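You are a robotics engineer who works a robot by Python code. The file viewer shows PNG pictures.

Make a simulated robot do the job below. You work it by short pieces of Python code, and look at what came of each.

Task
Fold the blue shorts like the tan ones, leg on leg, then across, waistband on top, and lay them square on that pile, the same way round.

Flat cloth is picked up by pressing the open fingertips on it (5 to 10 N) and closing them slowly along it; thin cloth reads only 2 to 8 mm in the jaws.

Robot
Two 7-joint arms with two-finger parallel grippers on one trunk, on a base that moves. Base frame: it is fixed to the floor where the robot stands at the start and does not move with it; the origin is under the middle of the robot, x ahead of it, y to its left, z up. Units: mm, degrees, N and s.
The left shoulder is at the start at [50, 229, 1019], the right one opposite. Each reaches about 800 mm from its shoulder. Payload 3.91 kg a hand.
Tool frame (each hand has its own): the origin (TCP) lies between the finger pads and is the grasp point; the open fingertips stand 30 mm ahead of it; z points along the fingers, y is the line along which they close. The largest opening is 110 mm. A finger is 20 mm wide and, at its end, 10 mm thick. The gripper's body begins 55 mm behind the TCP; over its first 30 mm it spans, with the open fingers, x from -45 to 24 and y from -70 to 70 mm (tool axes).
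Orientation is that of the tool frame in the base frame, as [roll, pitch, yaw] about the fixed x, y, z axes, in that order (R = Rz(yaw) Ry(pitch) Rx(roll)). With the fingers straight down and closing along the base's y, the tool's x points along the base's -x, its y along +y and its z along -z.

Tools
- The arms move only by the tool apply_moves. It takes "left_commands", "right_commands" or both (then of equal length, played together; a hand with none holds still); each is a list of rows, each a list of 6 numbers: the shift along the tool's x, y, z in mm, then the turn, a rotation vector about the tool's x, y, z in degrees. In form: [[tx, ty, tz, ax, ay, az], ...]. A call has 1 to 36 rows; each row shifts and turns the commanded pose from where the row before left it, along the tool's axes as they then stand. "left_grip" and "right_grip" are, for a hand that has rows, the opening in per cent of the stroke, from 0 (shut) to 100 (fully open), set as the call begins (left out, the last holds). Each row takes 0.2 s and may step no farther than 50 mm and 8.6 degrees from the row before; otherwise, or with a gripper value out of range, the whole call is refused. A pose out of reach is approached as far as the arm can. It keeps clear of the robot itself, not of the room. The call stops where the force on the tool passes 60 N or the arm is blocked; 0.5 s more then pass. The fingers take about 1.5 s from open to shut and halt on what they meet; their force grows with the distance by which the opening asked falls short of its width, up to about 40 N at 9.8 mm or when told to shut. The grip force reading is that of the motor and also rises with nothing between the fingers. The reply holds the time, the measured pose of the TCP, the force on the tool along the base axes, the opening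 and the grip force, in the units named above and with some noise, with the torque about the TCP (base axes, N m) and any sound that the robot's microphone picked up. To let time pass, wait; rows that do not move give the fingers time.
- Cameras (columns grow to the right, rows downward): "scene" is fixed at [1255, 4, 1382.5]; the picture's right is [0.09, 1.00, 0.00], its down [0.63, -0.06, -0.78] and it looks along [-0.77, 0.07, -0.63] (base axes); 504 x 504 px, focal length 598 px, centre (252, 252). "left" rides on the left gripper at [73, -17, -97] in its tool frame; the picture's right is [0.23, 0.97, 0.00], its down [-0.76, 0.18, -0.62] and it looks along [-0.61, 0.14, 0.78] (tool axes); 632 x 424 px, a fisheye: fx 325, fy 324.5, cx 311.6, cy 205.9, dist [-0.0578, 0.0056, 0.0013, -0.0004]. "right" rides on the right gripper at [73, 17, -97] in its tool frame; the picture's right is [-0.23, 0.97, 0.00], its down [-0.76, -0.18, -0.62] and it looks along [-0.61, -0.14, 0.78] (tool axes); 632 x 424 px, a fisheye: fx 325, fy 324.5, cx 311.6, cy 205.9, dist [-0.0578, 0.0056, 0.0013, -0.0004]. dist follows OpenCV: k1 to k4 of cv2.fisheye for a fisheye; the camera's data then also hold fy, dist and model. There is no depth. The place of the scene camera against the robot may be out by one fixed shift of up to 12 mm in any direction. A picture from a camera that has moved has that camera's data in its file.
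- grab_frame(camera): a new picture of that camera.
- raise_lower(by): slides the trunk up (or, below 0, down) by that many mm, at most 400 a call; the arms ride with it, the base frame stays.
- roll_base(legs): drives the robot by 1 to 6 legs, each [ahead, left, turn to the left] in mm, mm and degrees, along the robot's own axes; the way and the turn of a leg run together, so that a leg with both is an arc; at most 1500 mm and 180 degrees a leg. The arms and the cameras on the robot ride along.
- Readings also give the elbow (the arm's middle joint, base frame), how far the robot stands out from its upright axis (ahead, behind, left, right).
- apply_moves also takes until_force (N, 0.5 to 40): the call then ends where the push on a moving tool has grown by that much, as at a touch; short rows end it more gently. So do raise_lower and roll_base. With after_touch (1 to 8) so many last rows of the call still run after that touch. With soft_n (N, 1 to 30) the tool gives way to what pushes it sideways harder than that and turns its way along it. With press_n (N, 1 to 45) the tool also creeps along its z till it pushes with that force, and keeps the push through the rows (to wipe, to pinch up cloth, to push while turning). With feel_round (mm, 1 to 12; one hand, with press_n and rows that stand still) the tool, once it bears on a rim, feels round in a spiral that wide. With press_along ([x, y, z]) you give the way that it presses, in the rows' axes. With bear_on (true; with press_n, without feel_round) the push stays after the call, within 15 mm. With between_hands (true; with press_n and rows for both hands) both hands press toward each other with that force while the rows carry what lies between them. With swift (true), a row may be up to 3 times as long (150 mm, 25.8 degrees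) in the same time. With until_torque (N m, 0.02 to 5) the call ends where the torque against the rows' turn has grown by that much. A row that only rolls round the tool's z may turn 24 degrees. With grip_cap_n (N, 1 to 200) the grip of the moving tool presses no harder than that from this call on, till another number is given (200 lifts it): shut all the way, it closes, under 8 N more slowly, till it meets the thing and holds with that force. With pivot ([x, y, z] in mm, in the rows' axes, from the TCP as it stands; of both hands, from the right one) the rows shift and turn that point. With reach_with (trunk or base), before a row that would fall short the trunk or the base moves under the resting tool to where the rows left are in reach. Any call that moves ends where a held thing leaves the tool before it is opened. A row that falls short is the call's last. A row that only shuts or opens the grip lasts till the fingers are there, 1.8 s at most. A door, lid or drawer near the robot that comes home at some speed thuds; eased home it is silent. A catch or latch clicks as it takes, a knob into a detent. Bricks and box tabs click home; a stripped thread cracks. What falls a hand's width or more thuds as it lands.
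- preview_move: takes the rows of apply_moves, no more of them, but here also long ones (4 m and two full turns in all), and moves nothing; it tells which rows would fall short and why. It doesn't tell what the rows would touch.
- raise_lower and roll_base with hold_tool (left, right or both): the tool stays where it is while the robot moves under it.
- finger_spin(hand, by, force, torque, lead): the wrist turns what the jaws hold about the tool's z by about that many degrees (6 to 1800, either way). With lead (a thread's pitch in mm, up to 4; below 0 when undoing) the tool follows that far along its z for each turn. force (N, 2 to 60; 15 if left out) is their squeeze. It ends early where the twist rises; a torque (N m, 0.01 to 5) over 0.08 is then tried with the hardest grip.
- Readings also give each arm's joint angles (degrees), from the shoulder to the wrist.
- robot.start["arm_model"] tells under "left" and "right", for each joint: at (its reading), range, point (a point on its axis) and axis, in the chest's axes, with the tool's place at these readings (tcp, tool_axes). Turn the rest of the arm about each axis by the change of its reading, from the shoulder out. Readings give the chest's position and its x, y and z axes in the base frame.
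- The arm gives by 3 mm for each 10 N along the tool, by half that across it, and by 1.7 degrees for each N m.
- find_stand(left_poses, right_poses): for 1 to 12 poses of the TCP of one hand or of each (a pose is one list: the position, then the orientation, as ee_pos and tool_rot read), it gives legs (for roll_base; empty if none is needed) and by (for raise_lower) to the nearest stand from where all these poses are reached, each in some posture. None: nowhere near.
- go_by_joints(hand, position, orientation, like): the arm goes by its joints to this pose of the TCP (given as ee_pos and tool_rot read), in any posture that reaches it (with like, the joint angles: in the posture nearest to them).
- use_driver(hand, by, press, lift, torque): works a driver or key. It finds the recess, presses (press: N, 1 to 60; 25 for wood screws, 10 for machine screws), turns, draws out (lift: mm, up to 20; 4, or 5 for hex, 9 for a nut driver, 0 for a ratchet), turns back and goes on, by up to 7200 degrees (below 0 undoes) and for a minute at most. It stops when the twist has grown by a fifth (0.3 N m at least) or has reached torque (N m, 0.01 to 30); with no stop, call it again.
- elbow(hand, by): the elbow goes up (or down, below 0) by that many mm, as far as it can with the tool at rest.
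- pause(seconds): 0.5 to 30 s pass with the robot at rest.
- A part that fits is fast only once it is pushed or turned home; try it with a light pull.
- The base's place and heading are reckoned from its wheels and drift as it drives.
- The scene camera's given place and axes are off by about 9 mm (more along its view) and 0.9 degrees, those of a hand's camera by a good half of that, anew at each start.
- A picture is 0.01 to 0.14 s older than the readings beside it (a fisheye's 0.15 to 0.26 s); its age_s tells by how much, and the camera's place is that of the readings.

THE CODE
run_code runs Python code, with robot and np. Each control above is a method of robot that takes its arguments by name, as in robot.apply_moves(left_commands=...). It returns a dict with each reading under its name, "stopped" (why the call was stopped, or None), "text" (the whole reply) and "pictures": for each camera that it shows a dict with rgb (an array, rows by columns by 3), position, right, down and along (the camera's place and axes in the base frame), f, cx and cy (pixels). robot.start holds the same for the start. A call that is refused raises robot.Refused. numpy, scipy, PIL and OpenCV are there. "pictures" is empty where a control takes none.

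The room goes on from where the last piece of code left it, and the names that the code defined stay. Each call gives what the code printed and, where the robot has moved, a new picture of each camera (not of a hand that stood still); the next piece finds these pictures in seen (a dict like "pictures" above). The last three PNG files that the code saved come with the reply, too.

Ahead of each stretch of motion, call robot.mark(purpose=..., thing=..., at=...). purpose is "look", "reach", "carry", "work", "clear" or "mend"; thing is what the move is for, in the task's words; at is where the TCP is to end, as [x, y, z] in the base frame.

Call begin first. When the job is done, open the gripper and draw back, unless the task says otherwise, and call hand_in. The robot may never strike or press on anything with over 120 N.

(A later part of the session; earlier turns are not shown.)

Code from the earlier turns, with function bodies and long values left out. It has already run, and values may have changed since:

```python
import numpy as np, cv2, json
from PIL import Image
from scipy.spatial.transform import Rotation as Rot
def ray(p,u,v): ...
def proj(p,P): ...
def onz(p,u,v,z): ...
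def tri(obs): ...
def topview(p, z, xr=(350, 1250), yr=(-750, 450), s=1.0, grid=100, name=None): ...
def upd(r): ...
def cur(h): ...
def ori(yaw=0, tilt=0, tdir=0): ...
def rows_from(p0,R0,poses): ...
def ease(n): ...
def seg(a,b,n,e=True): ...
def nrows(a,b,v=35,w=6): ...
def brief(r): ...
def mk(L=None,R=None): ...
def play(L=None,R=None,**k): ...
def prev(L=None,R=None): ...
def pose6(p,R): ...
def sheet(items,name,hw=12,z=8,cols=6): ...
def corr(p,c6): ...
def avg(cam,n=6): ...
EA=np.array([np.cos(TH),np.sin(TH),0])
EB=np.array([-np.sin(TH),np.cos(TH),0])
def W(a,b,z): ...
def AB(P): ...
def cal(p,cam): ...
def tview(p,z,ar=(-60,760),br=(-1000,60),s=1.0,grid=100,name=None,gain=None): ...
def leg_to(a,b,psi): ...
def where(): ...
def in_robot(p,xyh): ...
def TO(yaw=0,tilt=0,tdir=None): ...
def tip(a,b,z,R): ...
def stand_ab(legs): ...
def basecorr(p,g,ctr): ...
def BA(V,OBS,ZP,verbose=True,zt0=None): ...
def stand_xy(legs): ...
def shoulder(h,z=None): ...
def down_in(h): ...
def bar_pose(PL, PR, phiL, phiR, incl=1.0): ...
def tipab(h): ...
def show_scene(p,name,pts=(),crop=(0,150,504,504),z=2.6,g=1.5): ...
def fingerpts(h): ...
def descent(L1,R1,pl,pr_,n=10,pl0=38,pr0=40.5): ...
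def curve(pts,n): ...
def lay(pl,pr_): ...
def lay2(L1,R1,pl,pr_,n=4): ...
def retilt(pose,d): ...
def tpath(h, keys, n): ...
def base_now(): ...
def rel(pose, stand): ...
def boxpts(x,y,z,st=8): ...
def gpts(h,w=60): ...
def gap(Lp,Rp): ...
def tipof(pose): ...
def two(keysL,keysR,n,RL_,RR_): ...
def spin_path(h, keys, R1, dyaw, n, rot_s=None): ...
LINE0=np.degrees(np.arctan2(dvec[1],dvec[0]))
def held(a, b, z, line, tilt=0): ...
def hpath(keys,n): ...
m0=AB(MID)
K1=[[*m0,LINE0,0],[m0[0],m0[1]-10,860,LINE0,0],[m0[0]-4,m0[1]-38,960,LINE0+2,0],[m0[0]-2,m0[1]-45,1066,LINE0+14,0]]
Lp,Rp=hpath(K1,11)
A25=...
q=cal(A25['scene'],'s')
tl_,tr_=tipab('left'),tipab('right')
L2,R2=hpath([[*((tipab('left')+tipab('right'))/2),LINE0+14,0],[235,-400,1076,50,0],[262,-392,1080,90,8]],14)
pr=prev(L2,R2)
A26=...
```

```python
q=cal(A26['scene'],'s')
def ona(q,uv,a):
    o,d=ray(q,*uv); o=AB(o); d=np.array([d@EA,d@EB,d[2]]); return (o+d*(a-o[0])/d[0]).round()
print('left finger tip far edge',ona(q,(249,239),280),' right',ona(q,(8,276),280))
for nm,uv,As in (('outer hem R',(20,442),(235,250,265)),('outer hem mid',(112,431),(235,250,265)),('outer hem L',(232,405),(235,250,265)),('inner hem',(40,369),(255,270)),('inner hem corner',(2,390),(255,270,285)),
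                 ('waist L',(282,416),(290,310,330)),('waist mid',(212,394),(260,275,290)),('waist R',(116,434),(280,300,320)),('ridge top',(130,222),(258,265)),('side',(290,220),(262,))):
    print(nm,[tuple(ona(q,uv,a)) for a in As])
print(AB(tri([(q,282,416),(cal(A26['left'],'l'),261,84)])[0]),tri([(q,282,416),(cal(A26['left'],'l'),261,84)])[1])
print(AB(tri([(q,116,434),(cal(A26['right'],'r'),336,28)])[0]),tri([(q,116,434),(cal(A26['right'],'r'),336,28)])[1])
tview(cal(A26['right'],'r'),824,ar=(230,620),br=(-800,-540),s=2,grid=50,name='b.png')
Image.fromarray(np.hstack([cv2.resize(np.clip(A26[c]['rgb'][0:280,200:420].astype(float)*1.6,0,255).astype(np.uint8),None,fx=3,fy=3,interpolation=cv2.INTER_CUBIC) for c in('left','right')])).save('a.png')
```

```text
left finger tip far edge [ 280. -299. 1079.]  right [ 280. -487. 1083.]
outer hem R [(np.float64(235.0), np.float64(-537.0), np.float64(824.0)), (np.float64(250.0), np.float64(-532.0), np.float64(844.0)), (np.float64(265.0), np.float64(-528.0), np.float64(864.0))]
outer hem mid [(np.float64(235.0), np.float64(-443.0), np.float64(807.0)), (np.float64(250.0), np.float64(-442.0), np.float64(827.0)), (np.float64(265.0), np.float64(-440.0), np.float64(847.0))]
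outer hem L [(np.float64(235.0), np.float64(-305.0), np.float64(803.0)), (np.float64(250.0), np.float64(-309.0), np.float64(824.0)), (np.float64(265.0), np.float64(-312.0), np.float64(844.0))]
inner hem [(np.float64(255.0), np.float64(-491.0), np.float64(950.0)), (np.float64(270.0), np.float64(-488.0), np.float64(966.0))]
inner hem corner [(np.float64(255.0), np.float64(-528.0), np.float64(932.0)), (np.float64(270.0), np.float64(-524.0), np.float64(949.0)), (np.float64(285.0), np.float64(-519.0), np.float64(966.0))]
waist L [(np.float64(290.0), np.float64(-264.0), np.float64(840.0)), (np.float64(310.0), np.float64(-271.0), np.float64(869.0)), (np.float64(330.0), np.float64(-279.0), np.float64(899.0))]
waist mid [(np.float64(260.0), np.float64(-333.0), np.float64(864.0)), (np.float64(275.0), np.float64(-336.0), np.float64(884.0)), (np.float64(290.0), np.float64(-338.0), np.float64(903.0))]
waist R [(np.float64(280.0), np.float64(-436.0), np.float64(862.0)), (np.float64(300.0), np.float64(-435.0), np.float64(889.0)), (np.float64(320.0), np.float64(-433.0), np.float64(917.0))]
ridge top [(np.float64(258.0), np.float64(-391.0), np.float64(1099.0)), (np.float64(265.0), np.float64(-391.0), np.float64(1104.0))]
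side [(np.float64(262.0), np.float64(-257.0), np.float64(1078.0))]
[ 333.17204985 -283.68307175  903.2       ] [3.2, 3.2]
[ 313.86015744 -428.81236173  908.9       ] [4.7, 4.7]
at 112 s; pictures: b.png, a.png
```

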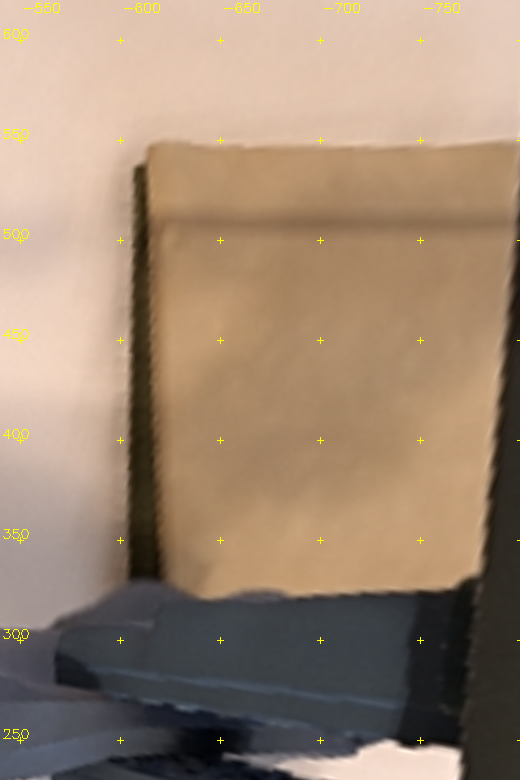

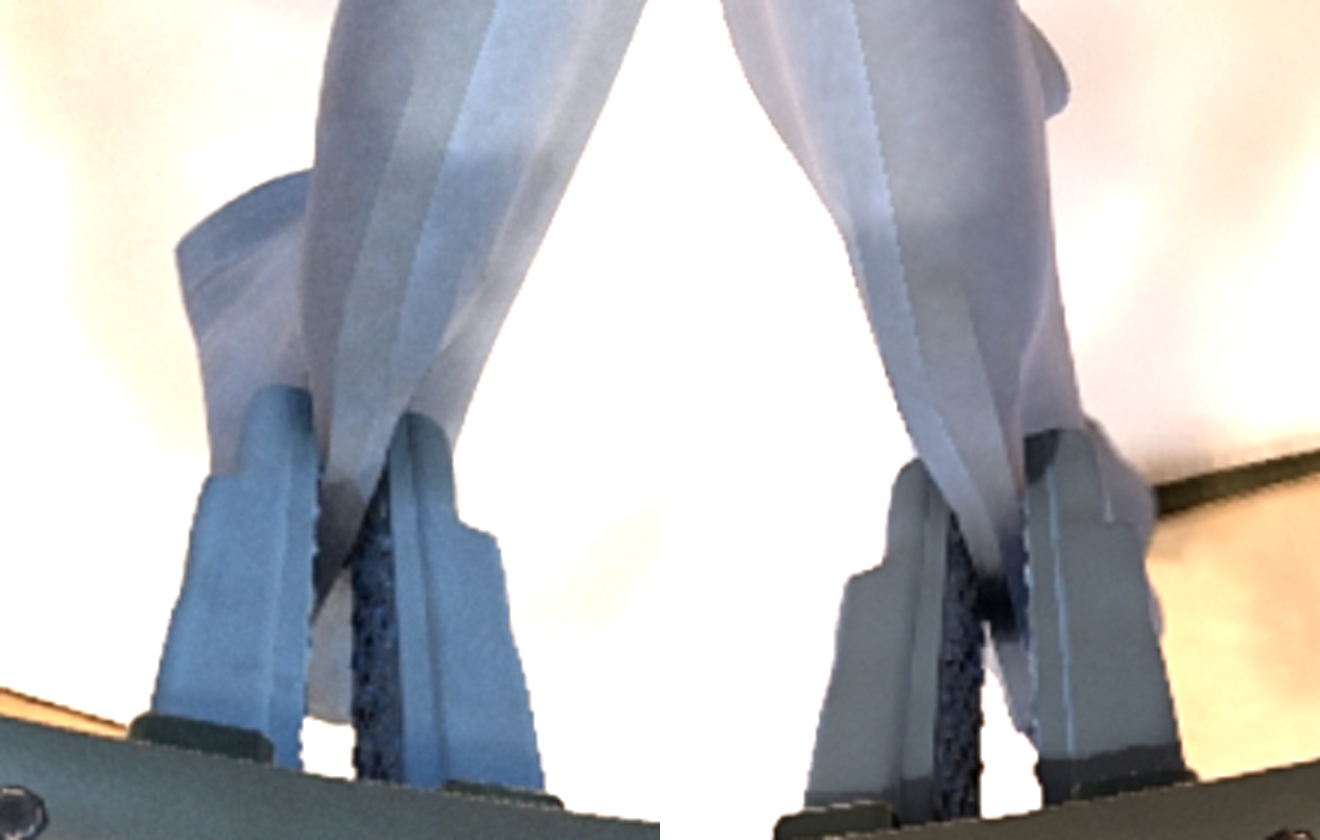

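```python
def midtip(): return (tipab('left')+tipab('right'))/2
Lp,Rp=hpath([[*midtip(),90,8],[268,-390,1050,90,8],[290,-388,1026,90,8],[318,-386,1016,90,8]],7)
pr=prev(Lp,Rp)
if 'every row' in pr['text']:
    robot.mark(purpose="mend",thing="blue shorts, one leg slid out of the pinch: lay them out spread",at=list(map(float,W(280,-290,850))))
    r=play(Lp,Rp); where()
    A27={c:avg(c,2) for c in('scene','left','right')}
    show_scene(A27['scene'],'a.png',crop=(0,200,400,504),z=3,g=1.6)
```

```text
every row is in reach
t 115.3 stopped None
  left [879.4, 59.6, 1044.6] [-172.2, -7.9, -78.9] F [0.1, -1.3, -1.7] w 7.8 g 32.8 elb [607.8, 258.9, 1222.1]
  right [919.2, -135.9, 1046.4] [171.7, -7.9, 102.9] F [0.0, 1.0, -1.2] w 9.3 g 39.6 elb [758.0, -427.9, 1180.0]
base a,b,psi [-228.1 -388.2] 0.2 chest z 1115.7 stands out [590.0, 300.0, 420.0, 420.0]
  left tip [ 317.4 -290.5 1015.2] joints [112.8, 26.5, -103.7, 80.5, -70.7, 79.4, -38.0]
  right tip [ 318.3 -481.7 1017. ] joints [102.8, 27.3, -88.1, 80.5, -81.8, 88.2, -36.8]
at 116 s; pictures: scene, right, left, a.png
```

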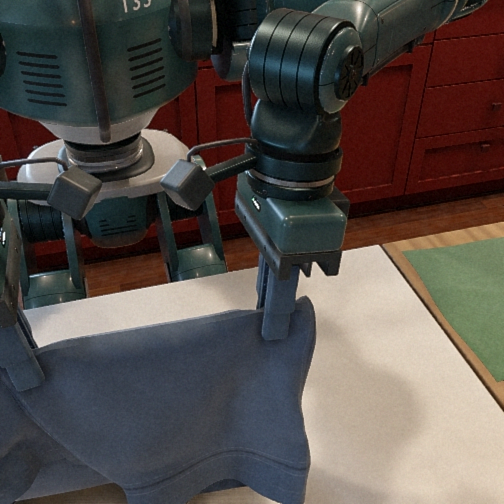

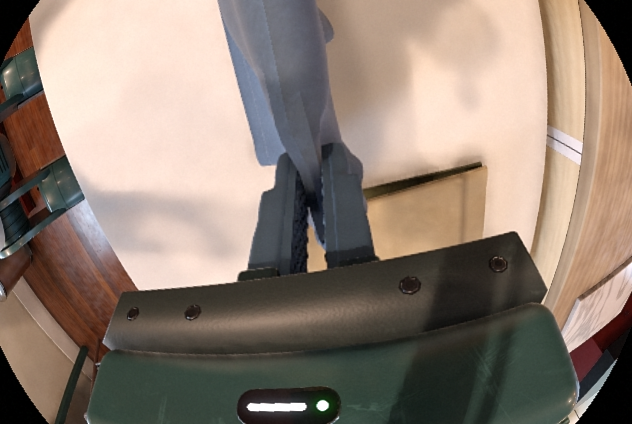

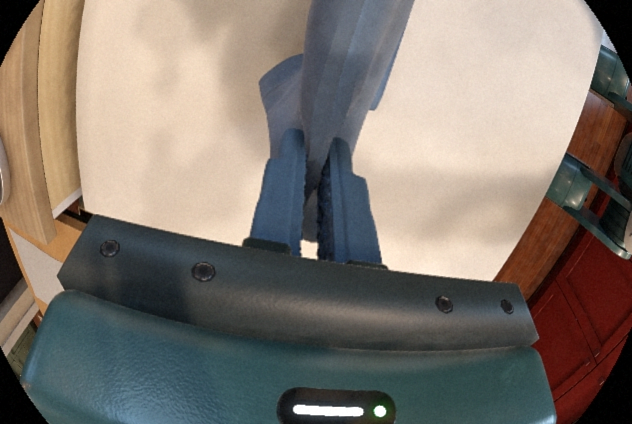

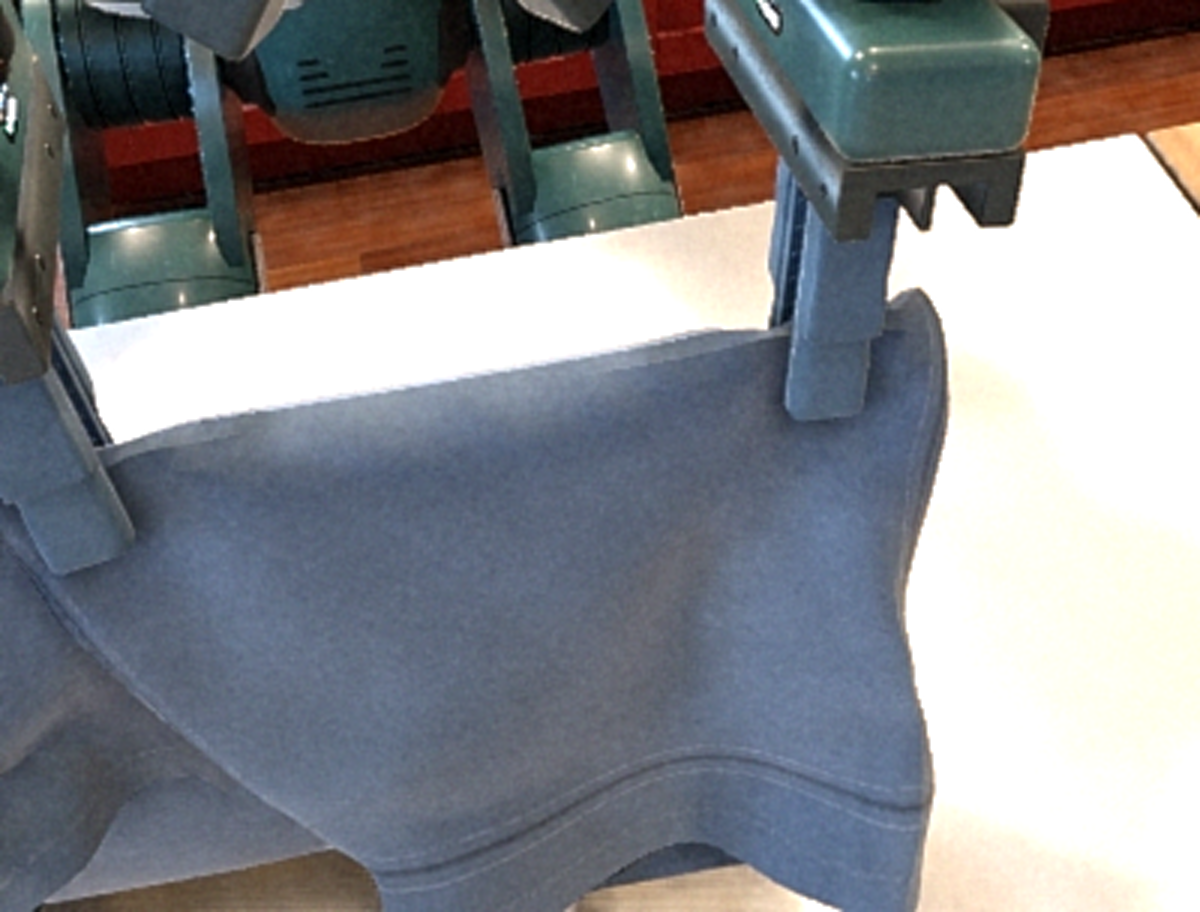

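```python
Lp,Rp=hpath([[*midtip(),90,8],[316,-386,1002,90,8],[296,-386,975,90,8],[286,-386,938,90,8]],7)
r=play(Lp,Rp); where()
A27={c:avg(c,2) for c in('scene','left','right')}
show_scene(A27['scene'],'a.png',crop=(0,200,400,504),z=3,g=1.6)
ims=[tview(cal(A27[c],c),808,ar=(60,520),br=(-620,-200),s=1.5,grid=50,gain=(25,1.5)) for c in('left','right')]
Image.fromarray(np.hstack(ims)).save('b.png')
```

```text
t 117.5 stopped None
  left [848.2, 53.8, 967.7] [-171.7, -8.0, -79.0] F [0.1, -1.6, -0.9] w 7.8 g 32.9 elb [601.1, 280.1, 1197.9]
  right [886.8, -142.2, 967.7] [172.2, -8.1, 103.1] F [-0.2, 1.5, -0.4] w 9.3 g 39.5 elb [755.9, -452.9, 1148.1]
base a,b,psi [-228.2 -388.2] 0.2 chest z 1115.2 stands out [560.0, 300.0, 440.0, 440.0]
  left tip [ 285.9 -290.1  938.3] joints [108.8, 30.8, -108.8, 93.6, -77.4, 69.4, -30.2]
  right tip [ 285.  -481.4  938.3] joints [97.0, 32.3, -92.6, 93.1, -86.6, 79.9, -30.3]
at 118 s; pictures: scene, right, left, a.png, b.png
```

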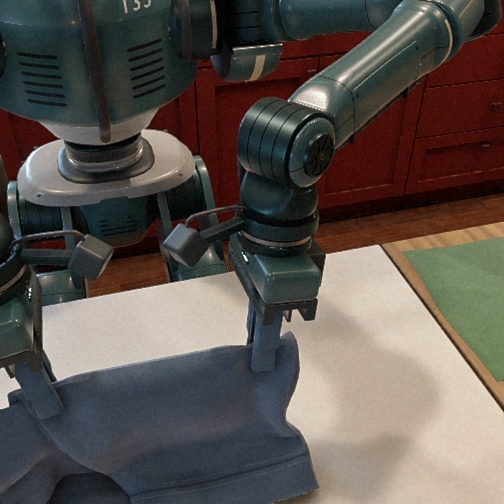

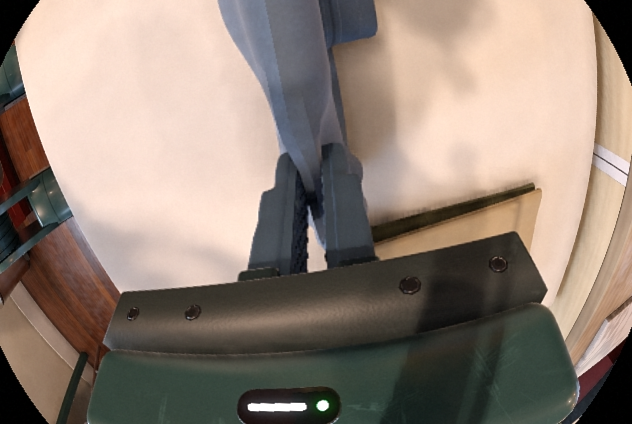

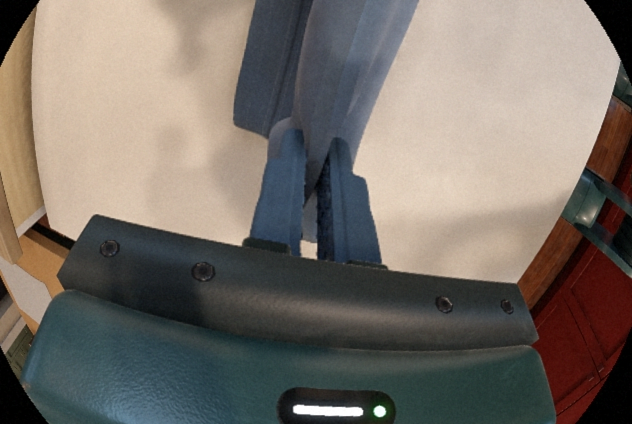

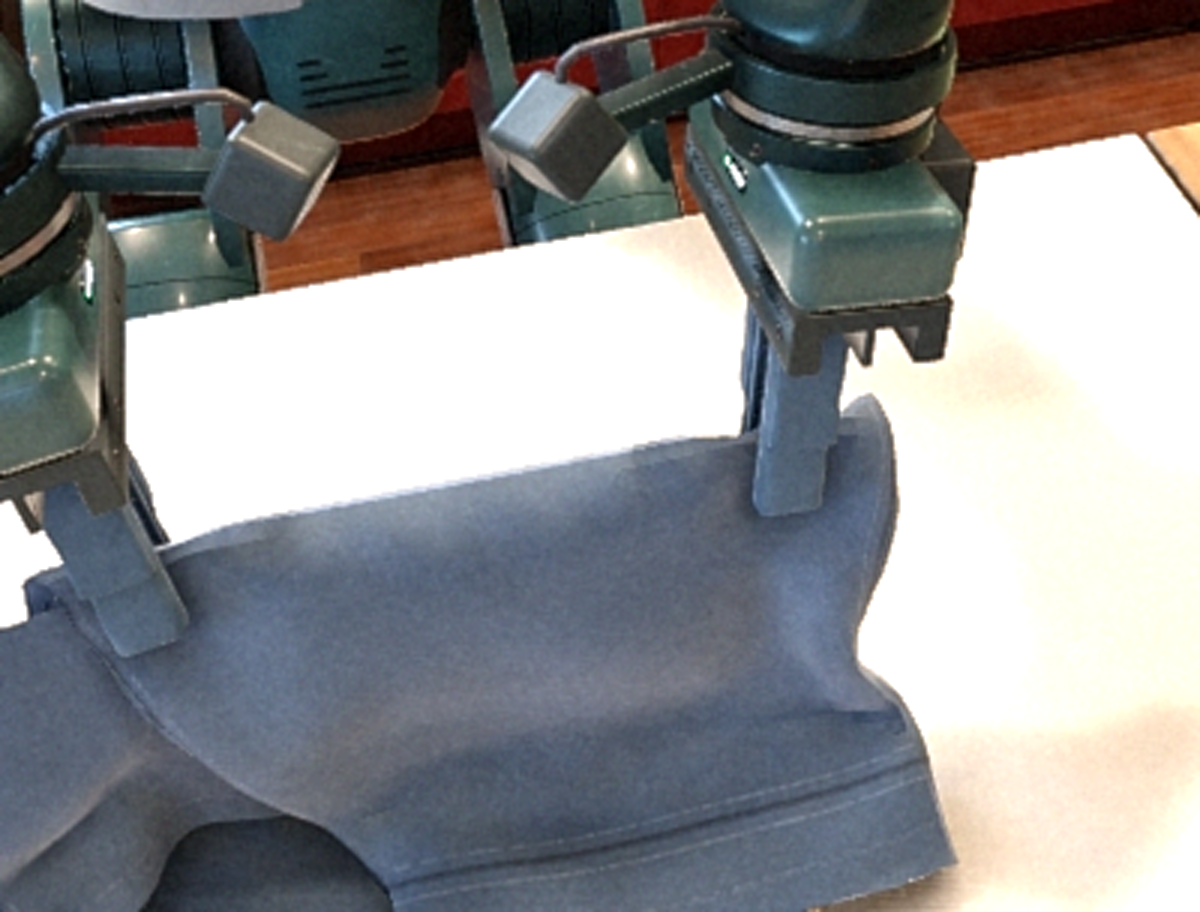

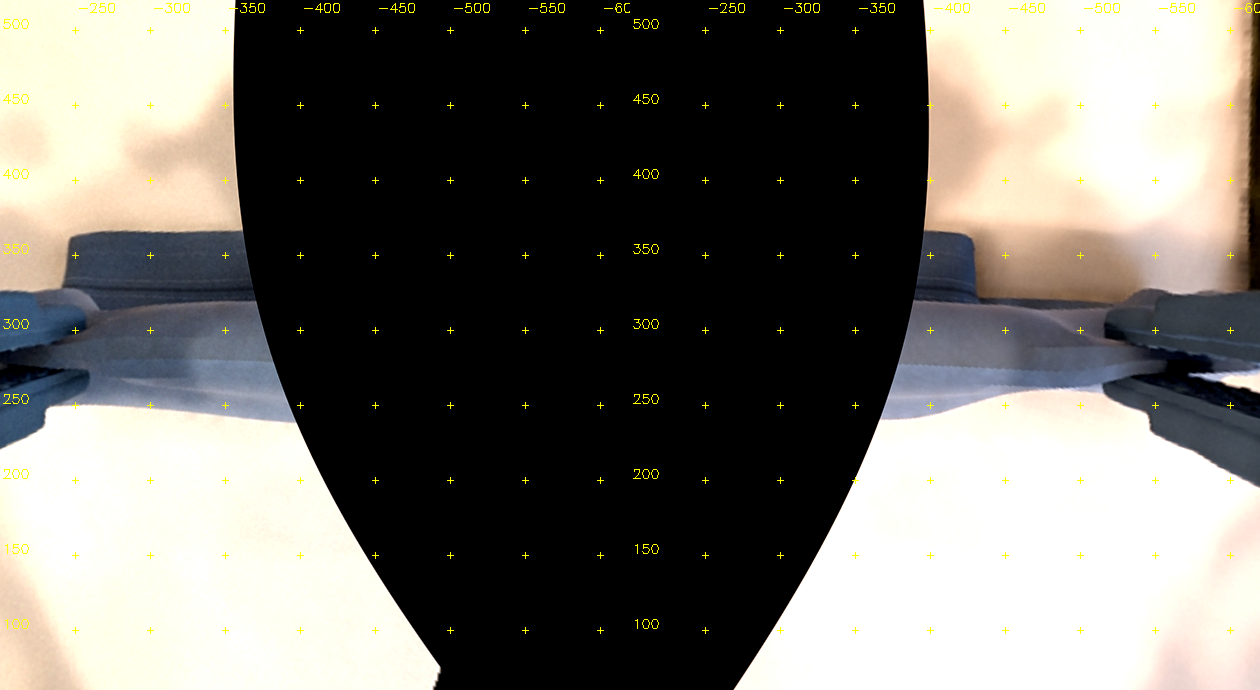

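```python
Lp,Rp=hpath([[*midtip(),90,8],[294,-386,915,90,12],[296,-386,888,90,16]],5)
r=play(Lp,Rp); where()
A27={c:avg(c,2) for c in('scene','left','right')}
show_scene(A27['scene'],'a.png',crop=(0,200,400,504),z=3,g=1.6)
ims=[tview(cal(A27[c],c),808,ar=(60,520),br=(-620,-200),s=1.5,grid=50,gain=(25,1.5)) for c in('left','right')]
Image.fromarray(np.hstack(ims)).save('b.png')
```

```text
t 119.9 stopped None
  left [854.2, 54.8, 917.1] [-164.1, -7.9, -80.4] F [0.4, -1.2, -0.7] w 7.8 g 33.0 elb [603.1, 285.0, 1179.1]
  right [893.4, -140.3, 916.5] [163.8, -7.1, 104.3] F [-0.7, 1.2, -0.1] w 9.3 g 39.6 elb [756.0, -460.0, 1125.2]
base a,b,psi [-228.2 -388.2] 0.2 chest z 1115.1 stands out [560.0, 300.0, 440.0, 450.0]
  left tip [ 295.8 -290.3  888.5] joints [105.1, 31.6, -112.9, 98.6, -90.8, 59.7, -23.1]
  right tip [ 296.1 -481.1  887.9] joints [92.6, 33.7, -96.6, 98.5, -100.1, 71.0, -24.9]
at 120 s; pictures: scene, right, left, a.png, b.png
```

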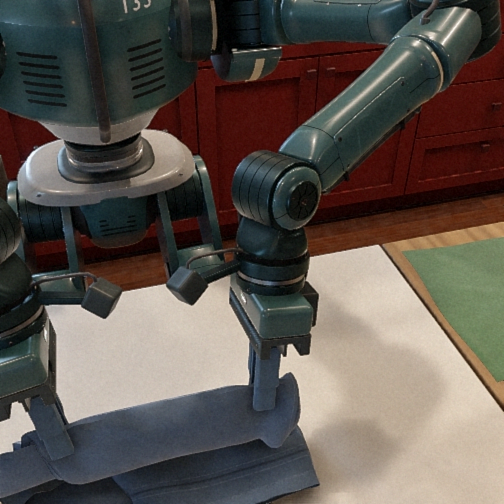

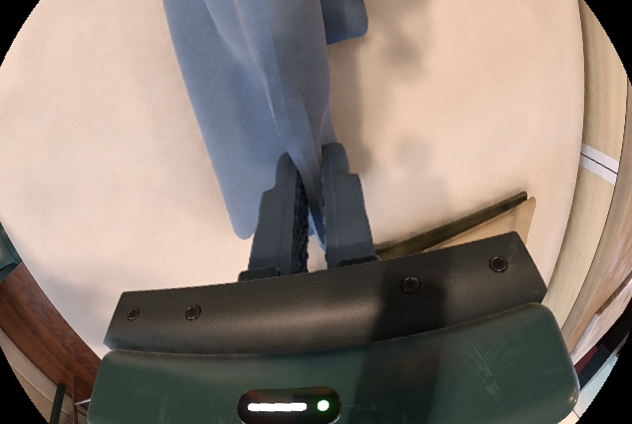

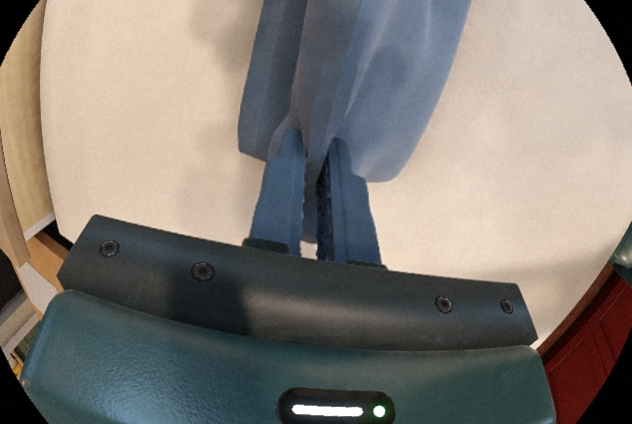

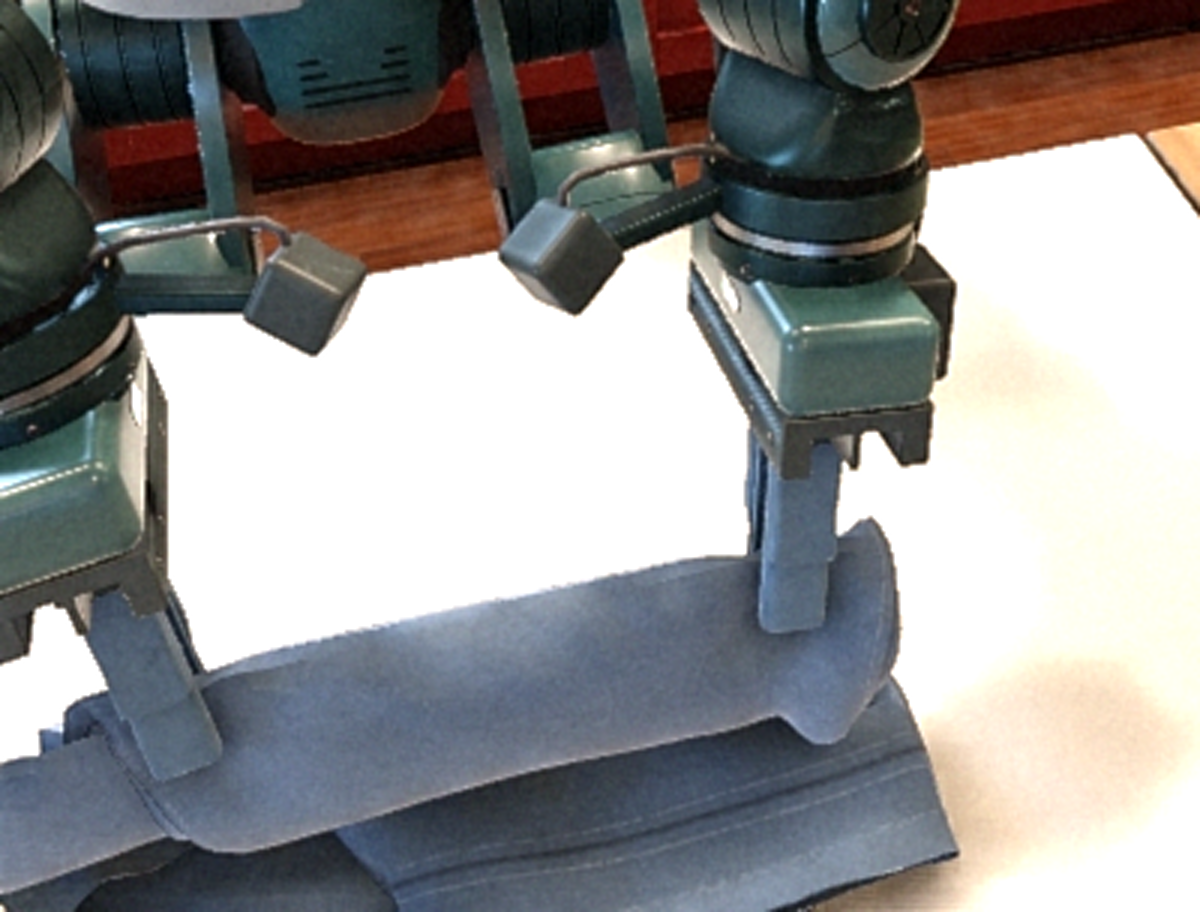

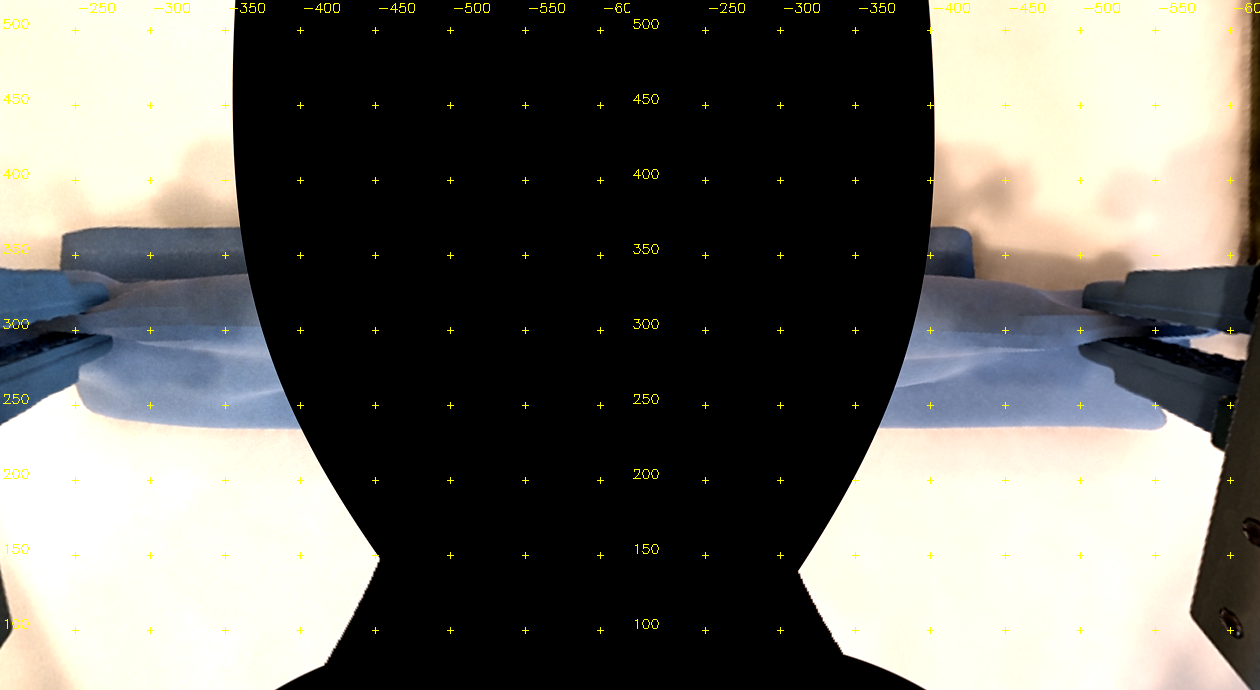

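```python
Lp,Rp=hpath([[*midtip(),90,16],[250,-386,880,90,16],[215,-386,856,90,16],[196,-386,838,90,14]],7)
pr=prev(Lp,Rp)
if 'every row' in pr['text']:
    r=play(Lp,Rp)
    Lp,Rp=hpath([[*midtip(),90,14],[184,-386,840,90,12],[180,-386,865,90,10],[200,-384,905,90,8]],8)
    robot.mark(purpose="clear",thing="blue shorts, laid out",at=list(map(float,Lp[-1][0])))
    r=play(Lp,Rp,left_grip=40,right_grip=40,grip_cap_n=200); where()
    A28={c:avg(c,3) for c in('scene','left','right')}
    show_scene(A28['scene'],'a.png',crop=(0,200,400,504),z=3,g=1.6)
    ims=[tview(cal(A28[c],c),810,ar=(40,440),br=(-600,-200),s=1.2,grid=50,gain=(25,1.6)) for c in('scene','left','right')]
    Image.fromarray(np.hstack(ims)).save('b.png')
```

```text
every row is in reach
t 121.8 stopped None
  left [757.8, 35.1, 867.0] [-165.8, -8.2, -80.0] F [0.4, -1.2, 0.5] w 7.8 g 32.6 elb [590.0, 301.9, 1169.8]
  right [797.2, -160.3, 866.9] [165.6, -7.6, 104.2] F [-0.1, 1.6, 1.3] w 9.3 g 40.0 elb [743.9, -489.9, 1109.0]
t 123.8 stopped None
  left [763.3, 38.4, 933.8] [-171.9, -7.6, -78.9] F [-0.2, -0.1, -0.5] w 43.7 g 0.0 elb [579.2, 305.1, 1195.9]
  right [802.6, -157.6, 934.2] [172.3, -8.0, 103.1] F [-0.2, -0.5, -0.1] w 44.3 g 0.0 elb [744.8, -487.1, 1137.1]
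base a,b,psi [-228.2 -388.2] 0.2 chest z 1115.5 stands out [470.0, 300.0, 470.0, 470.0]
  left tip [ 199.6 -288.3  904.4] joints [109.8, 36.9, -112.2, 114.8, -85.6, 65.1, -14.3]
  right tip [ 199.4 -480.   904.8] joints [95.4, 38.9, -95.2, 114.2, -92.2, 76.8, -15.5]
at 124 s; pictures: scene, right, left, a.png, b.png
```

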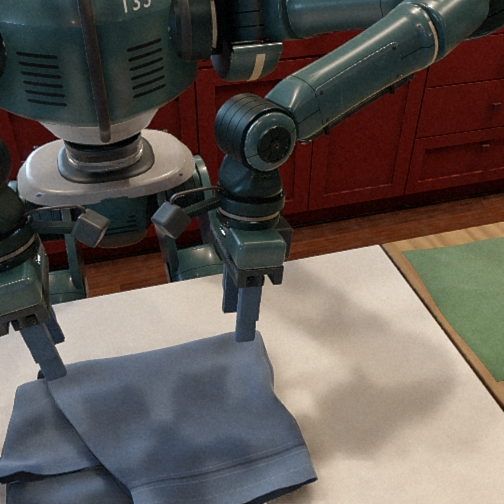

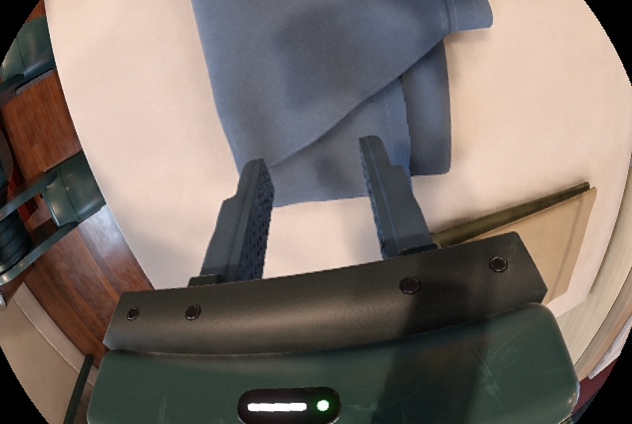

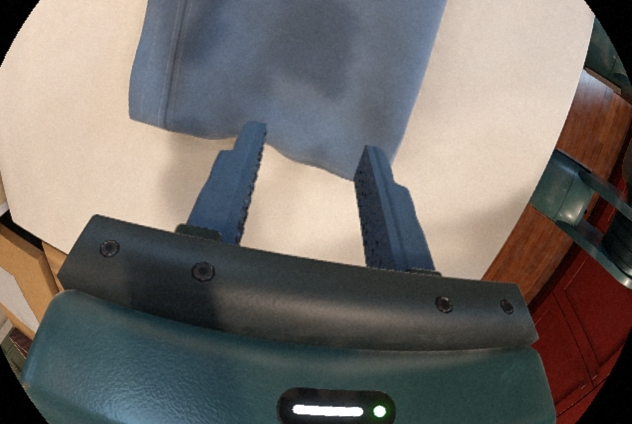

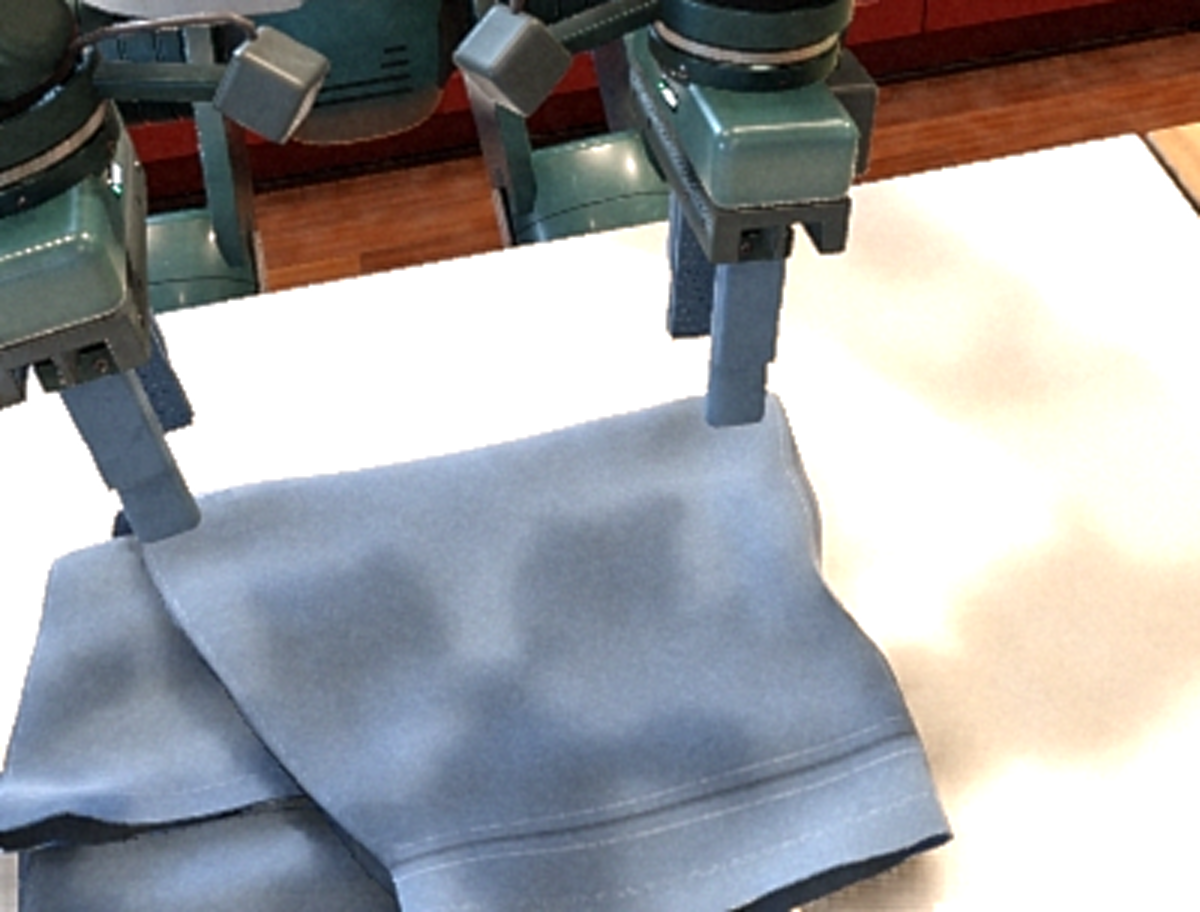

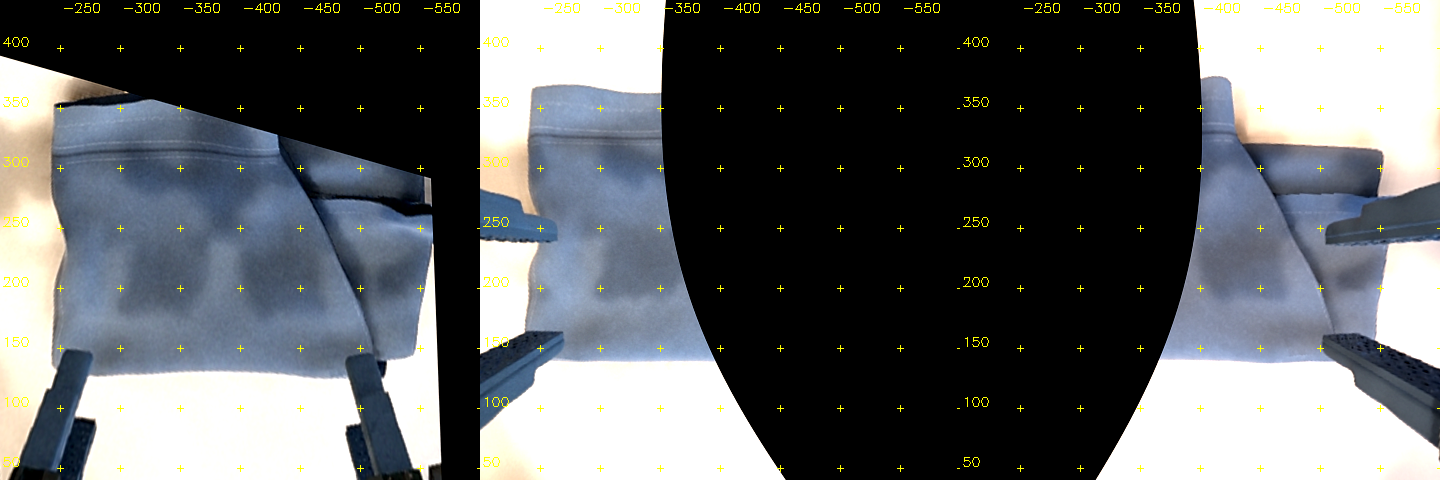

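```python
def wori(h,tilt,splay=22,line=0):
    s=1 if h=='left' else -1
    R=ori(11.3+s*90,splay,11.3-s*90)
    return Rot.from_euler('z',line,degrees=True)*Rot.from_rotvec(-EB*np.radians(tilt))*R
print(wori('left',10).apply([0,0,1])@EA,wori('left',10).apply([0,0,1])@EB,wori('right',10).apply([0,0,1])@EB)
Lp=tpath('left',[(290,-278,885),(338,-273,850,wori('left',-6))],7)
Rp=tpath('right',[(290,-425,885),(338,-400,850,wori('right',-9))],7)
print(gap(Lp,Rp)); pr=prev(Lp,Rp)
if 'every row' in pr['text'] and min(gap(Lp,Rp))>15:
    robot.mark(purpose="mend",thing="waistband of the blue shorts, to hang them out straight",at=list(map(float,W(338,-273,838))))
    r=play(Lp,Rp,left_grip=50,right_grip=50); where()
    A29={c:avg(c,3) for c in('scene','left','right')}
    show_scene(A29['scene'],'a.png',fingerpts('left')+fingerpts('right'),crop=(50,300,400,504),z=3.5,g=1.6)
    ims=[tview(cal(A29[c],c),810,ar=(250,420),br=(-470,-210),s=2.5,grid=25,gain=(25,1.8)) for c in('left','right')]
    Image.fromarray(np.hstack(ims)).save('b.png')
```

```text
0.16100378670772283 -0.374606593415912 0.37460659341591207
[33, 32, 31, 31, 33, 35, 37]
every row is in reach
t 125.7 stopped None
  left [902.3, 89.6, 877.5] [173.4, -22.2, -76.1] F [-0.2, 0.1, -0.2] w 54.9 g 0.0 elb [628.1, 263.1, 1109.8]
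  right [933.2, -56.8, 878.1] [-170.4, -21.5, 97.5] F [-0.4, -0.4, 0.6] w 55.2 g 0.1 elb [768.9, -340.1, 1075.9]
base a,b,psi [-228.2 -388.2] 0.2 chest z 1115.3 stands out [650.0, 300.0, 420.0, 330.0]
  left tip [ 338.8 -272.8  849.9] joints [89.7, 26.4, -102.7, 61.7, -61.2, 71.6, -60.0]
  right tip [ 339.  -399.9  850.6] joints [82.5, 11.1, -87.8, 50.4, -73.5, 79.0, -51.7]
at 126 s; pictures: scene, right, left, a.png, b.png
```

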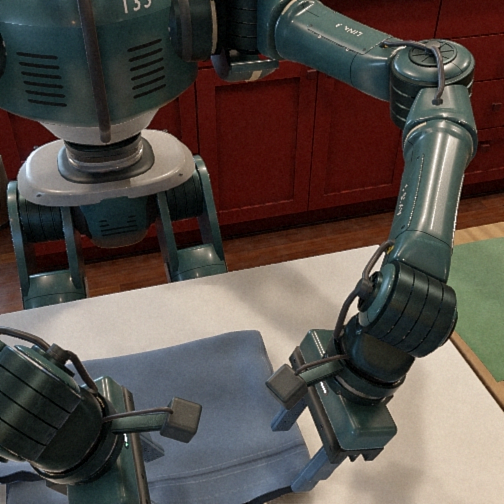

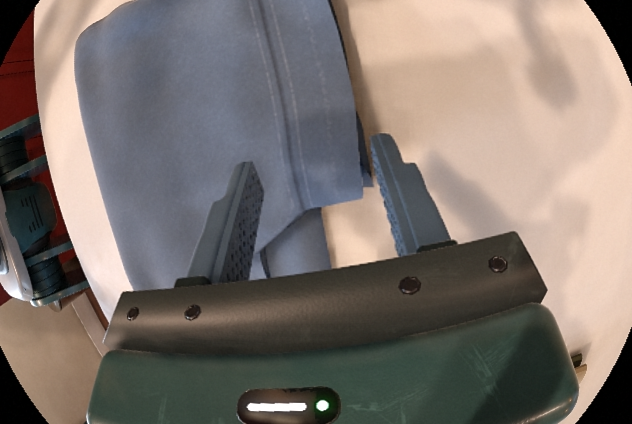

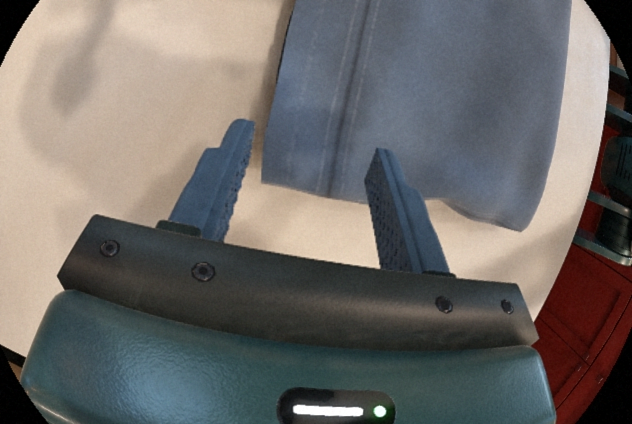

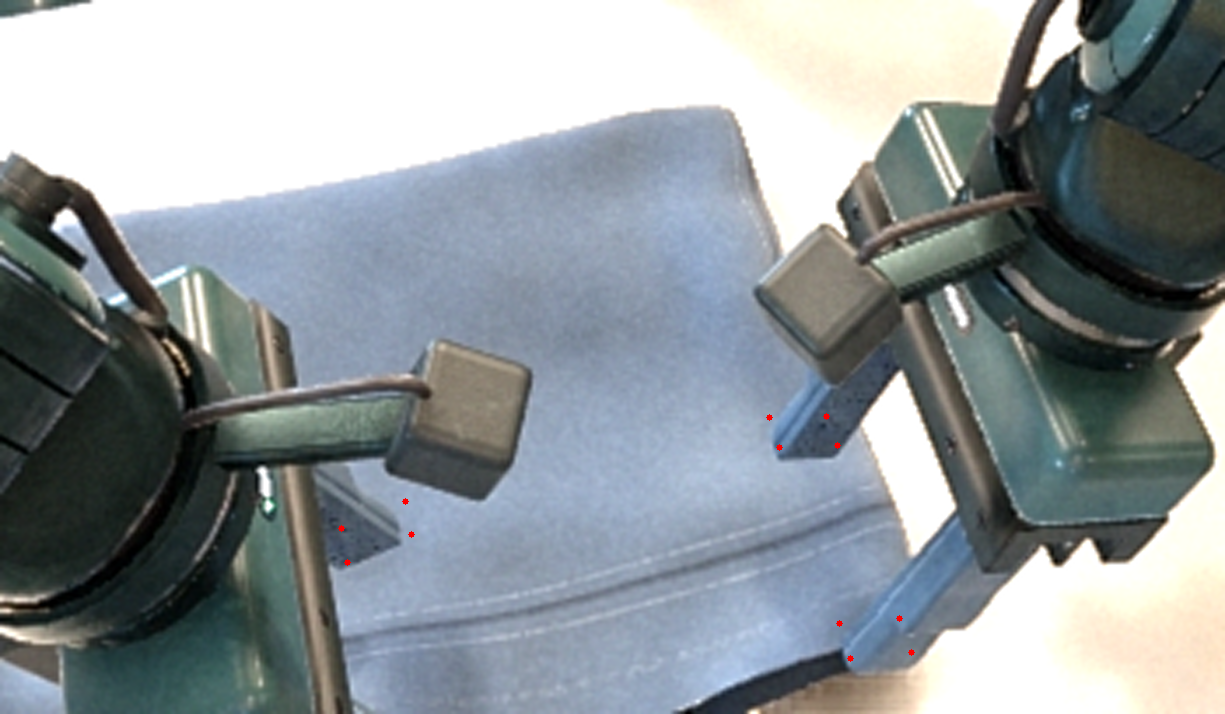

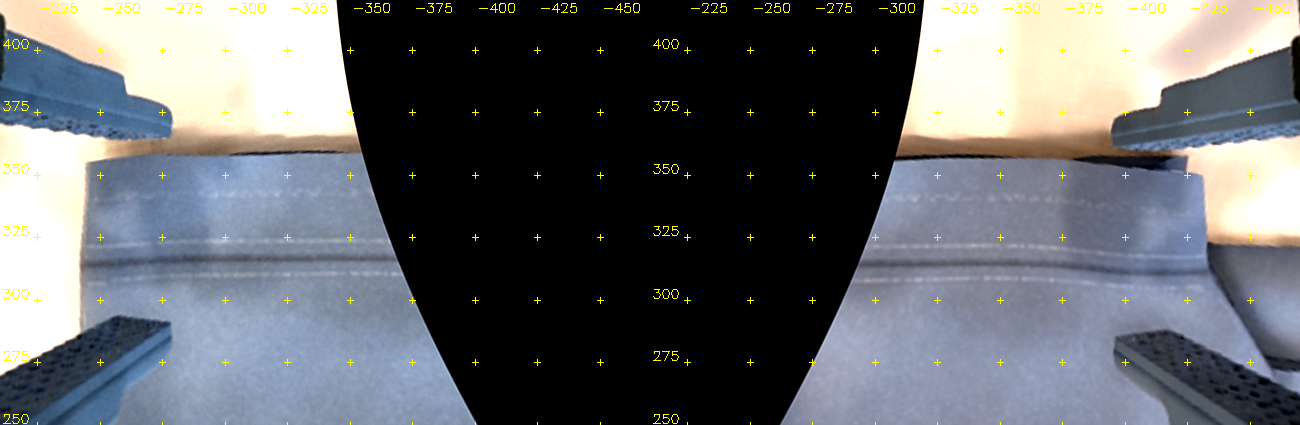

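```python
RLw,RRw=wori('left',-6.5),wori('right',-11)
Lp=seg(cur('left'),tip(337.5,-273,824,RLw),3); Rp=seg(cur('right'),tip(339,-400,826,RRw),3)
r=play(Lp,Rp,left_grip=43,right_grip=43)
pa=(down_in('left')+down_in('right')); pa/=np.linalg.norm(pa); print(pa,down_in('left'),down_in('right'))
r=upd(robot.apply_moves(left_commands=[[0]*6]*9,right_commands=[[0]*6]*9,press_n=7,press_along=list(map(float,pa)))); brief(r); where()
print(r['left_torque'],r['right_torque'])
A30={c:avg(c,2) for c in('scene','left','right')}
ims=[tview(cal(A30[c],c),808,ar=(250,420),br=(-470,-210),s=2.5,grid=25,gain=(25,1.8)) for c in('left','right')]
Image.fromarray(np.hstack(ims)).save('b.png')
```

```text
t 126.6 stopped None
  left [901.1, 89.3, 852.5] [173.5, -21.8, -76.6] F [-0.1, -0.1, -0.4] w 47.7 g 0.1 elb [629.9, 259.2, 1097.1]
  right [934.2, -57.6, 853.3] [-168.5, -21.9, 97.3] F [0.2, -0.6, 0.5] w 47.1 g 0.1 elb [766.0, -329.0, 1062.0]
[-0.37616422  0.04036437  0.92567338] [-0.37136784 -0.10510758  0.92251739] [-0.37298778  0.1849808   0.90920967]
t 128.8 stopped None
  left [899.3, 88.7, 840.0] [173.3, -22.0, -76.3] F [0.5, 0.3, 8.4] w 47.7 g 0.0 elb [630.0, 259.0, 1090.0]
  right [932.0, -57.6, 840.4] [-168.7, -21.8, 97.3] F [1.7, -0.3, 6.3] w 47.1 g 0.2 elb [765.2, -327.8, 1056.1]
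base a,b,psi [-228.1 -388.2] 0.2 chest z 1115.4 stands out [650.0, 300.0, 410.0, 320.0]
  left tip [ 335.6 -273.   812.4] joints [85.8, 25.5, -103.2, 60.1, -62.5, 68.8, -61.8]
  right tip [ 336.9 -400.3  813.1] joints [78.8, 8.8, -88.1, 44.9, -73.6, 78.0, -55.9]
[-0.08, -0.01, 0.03] [0.05, -0.1, -0.02]
at 129 s; pictures: scene, right, left, b.png
```

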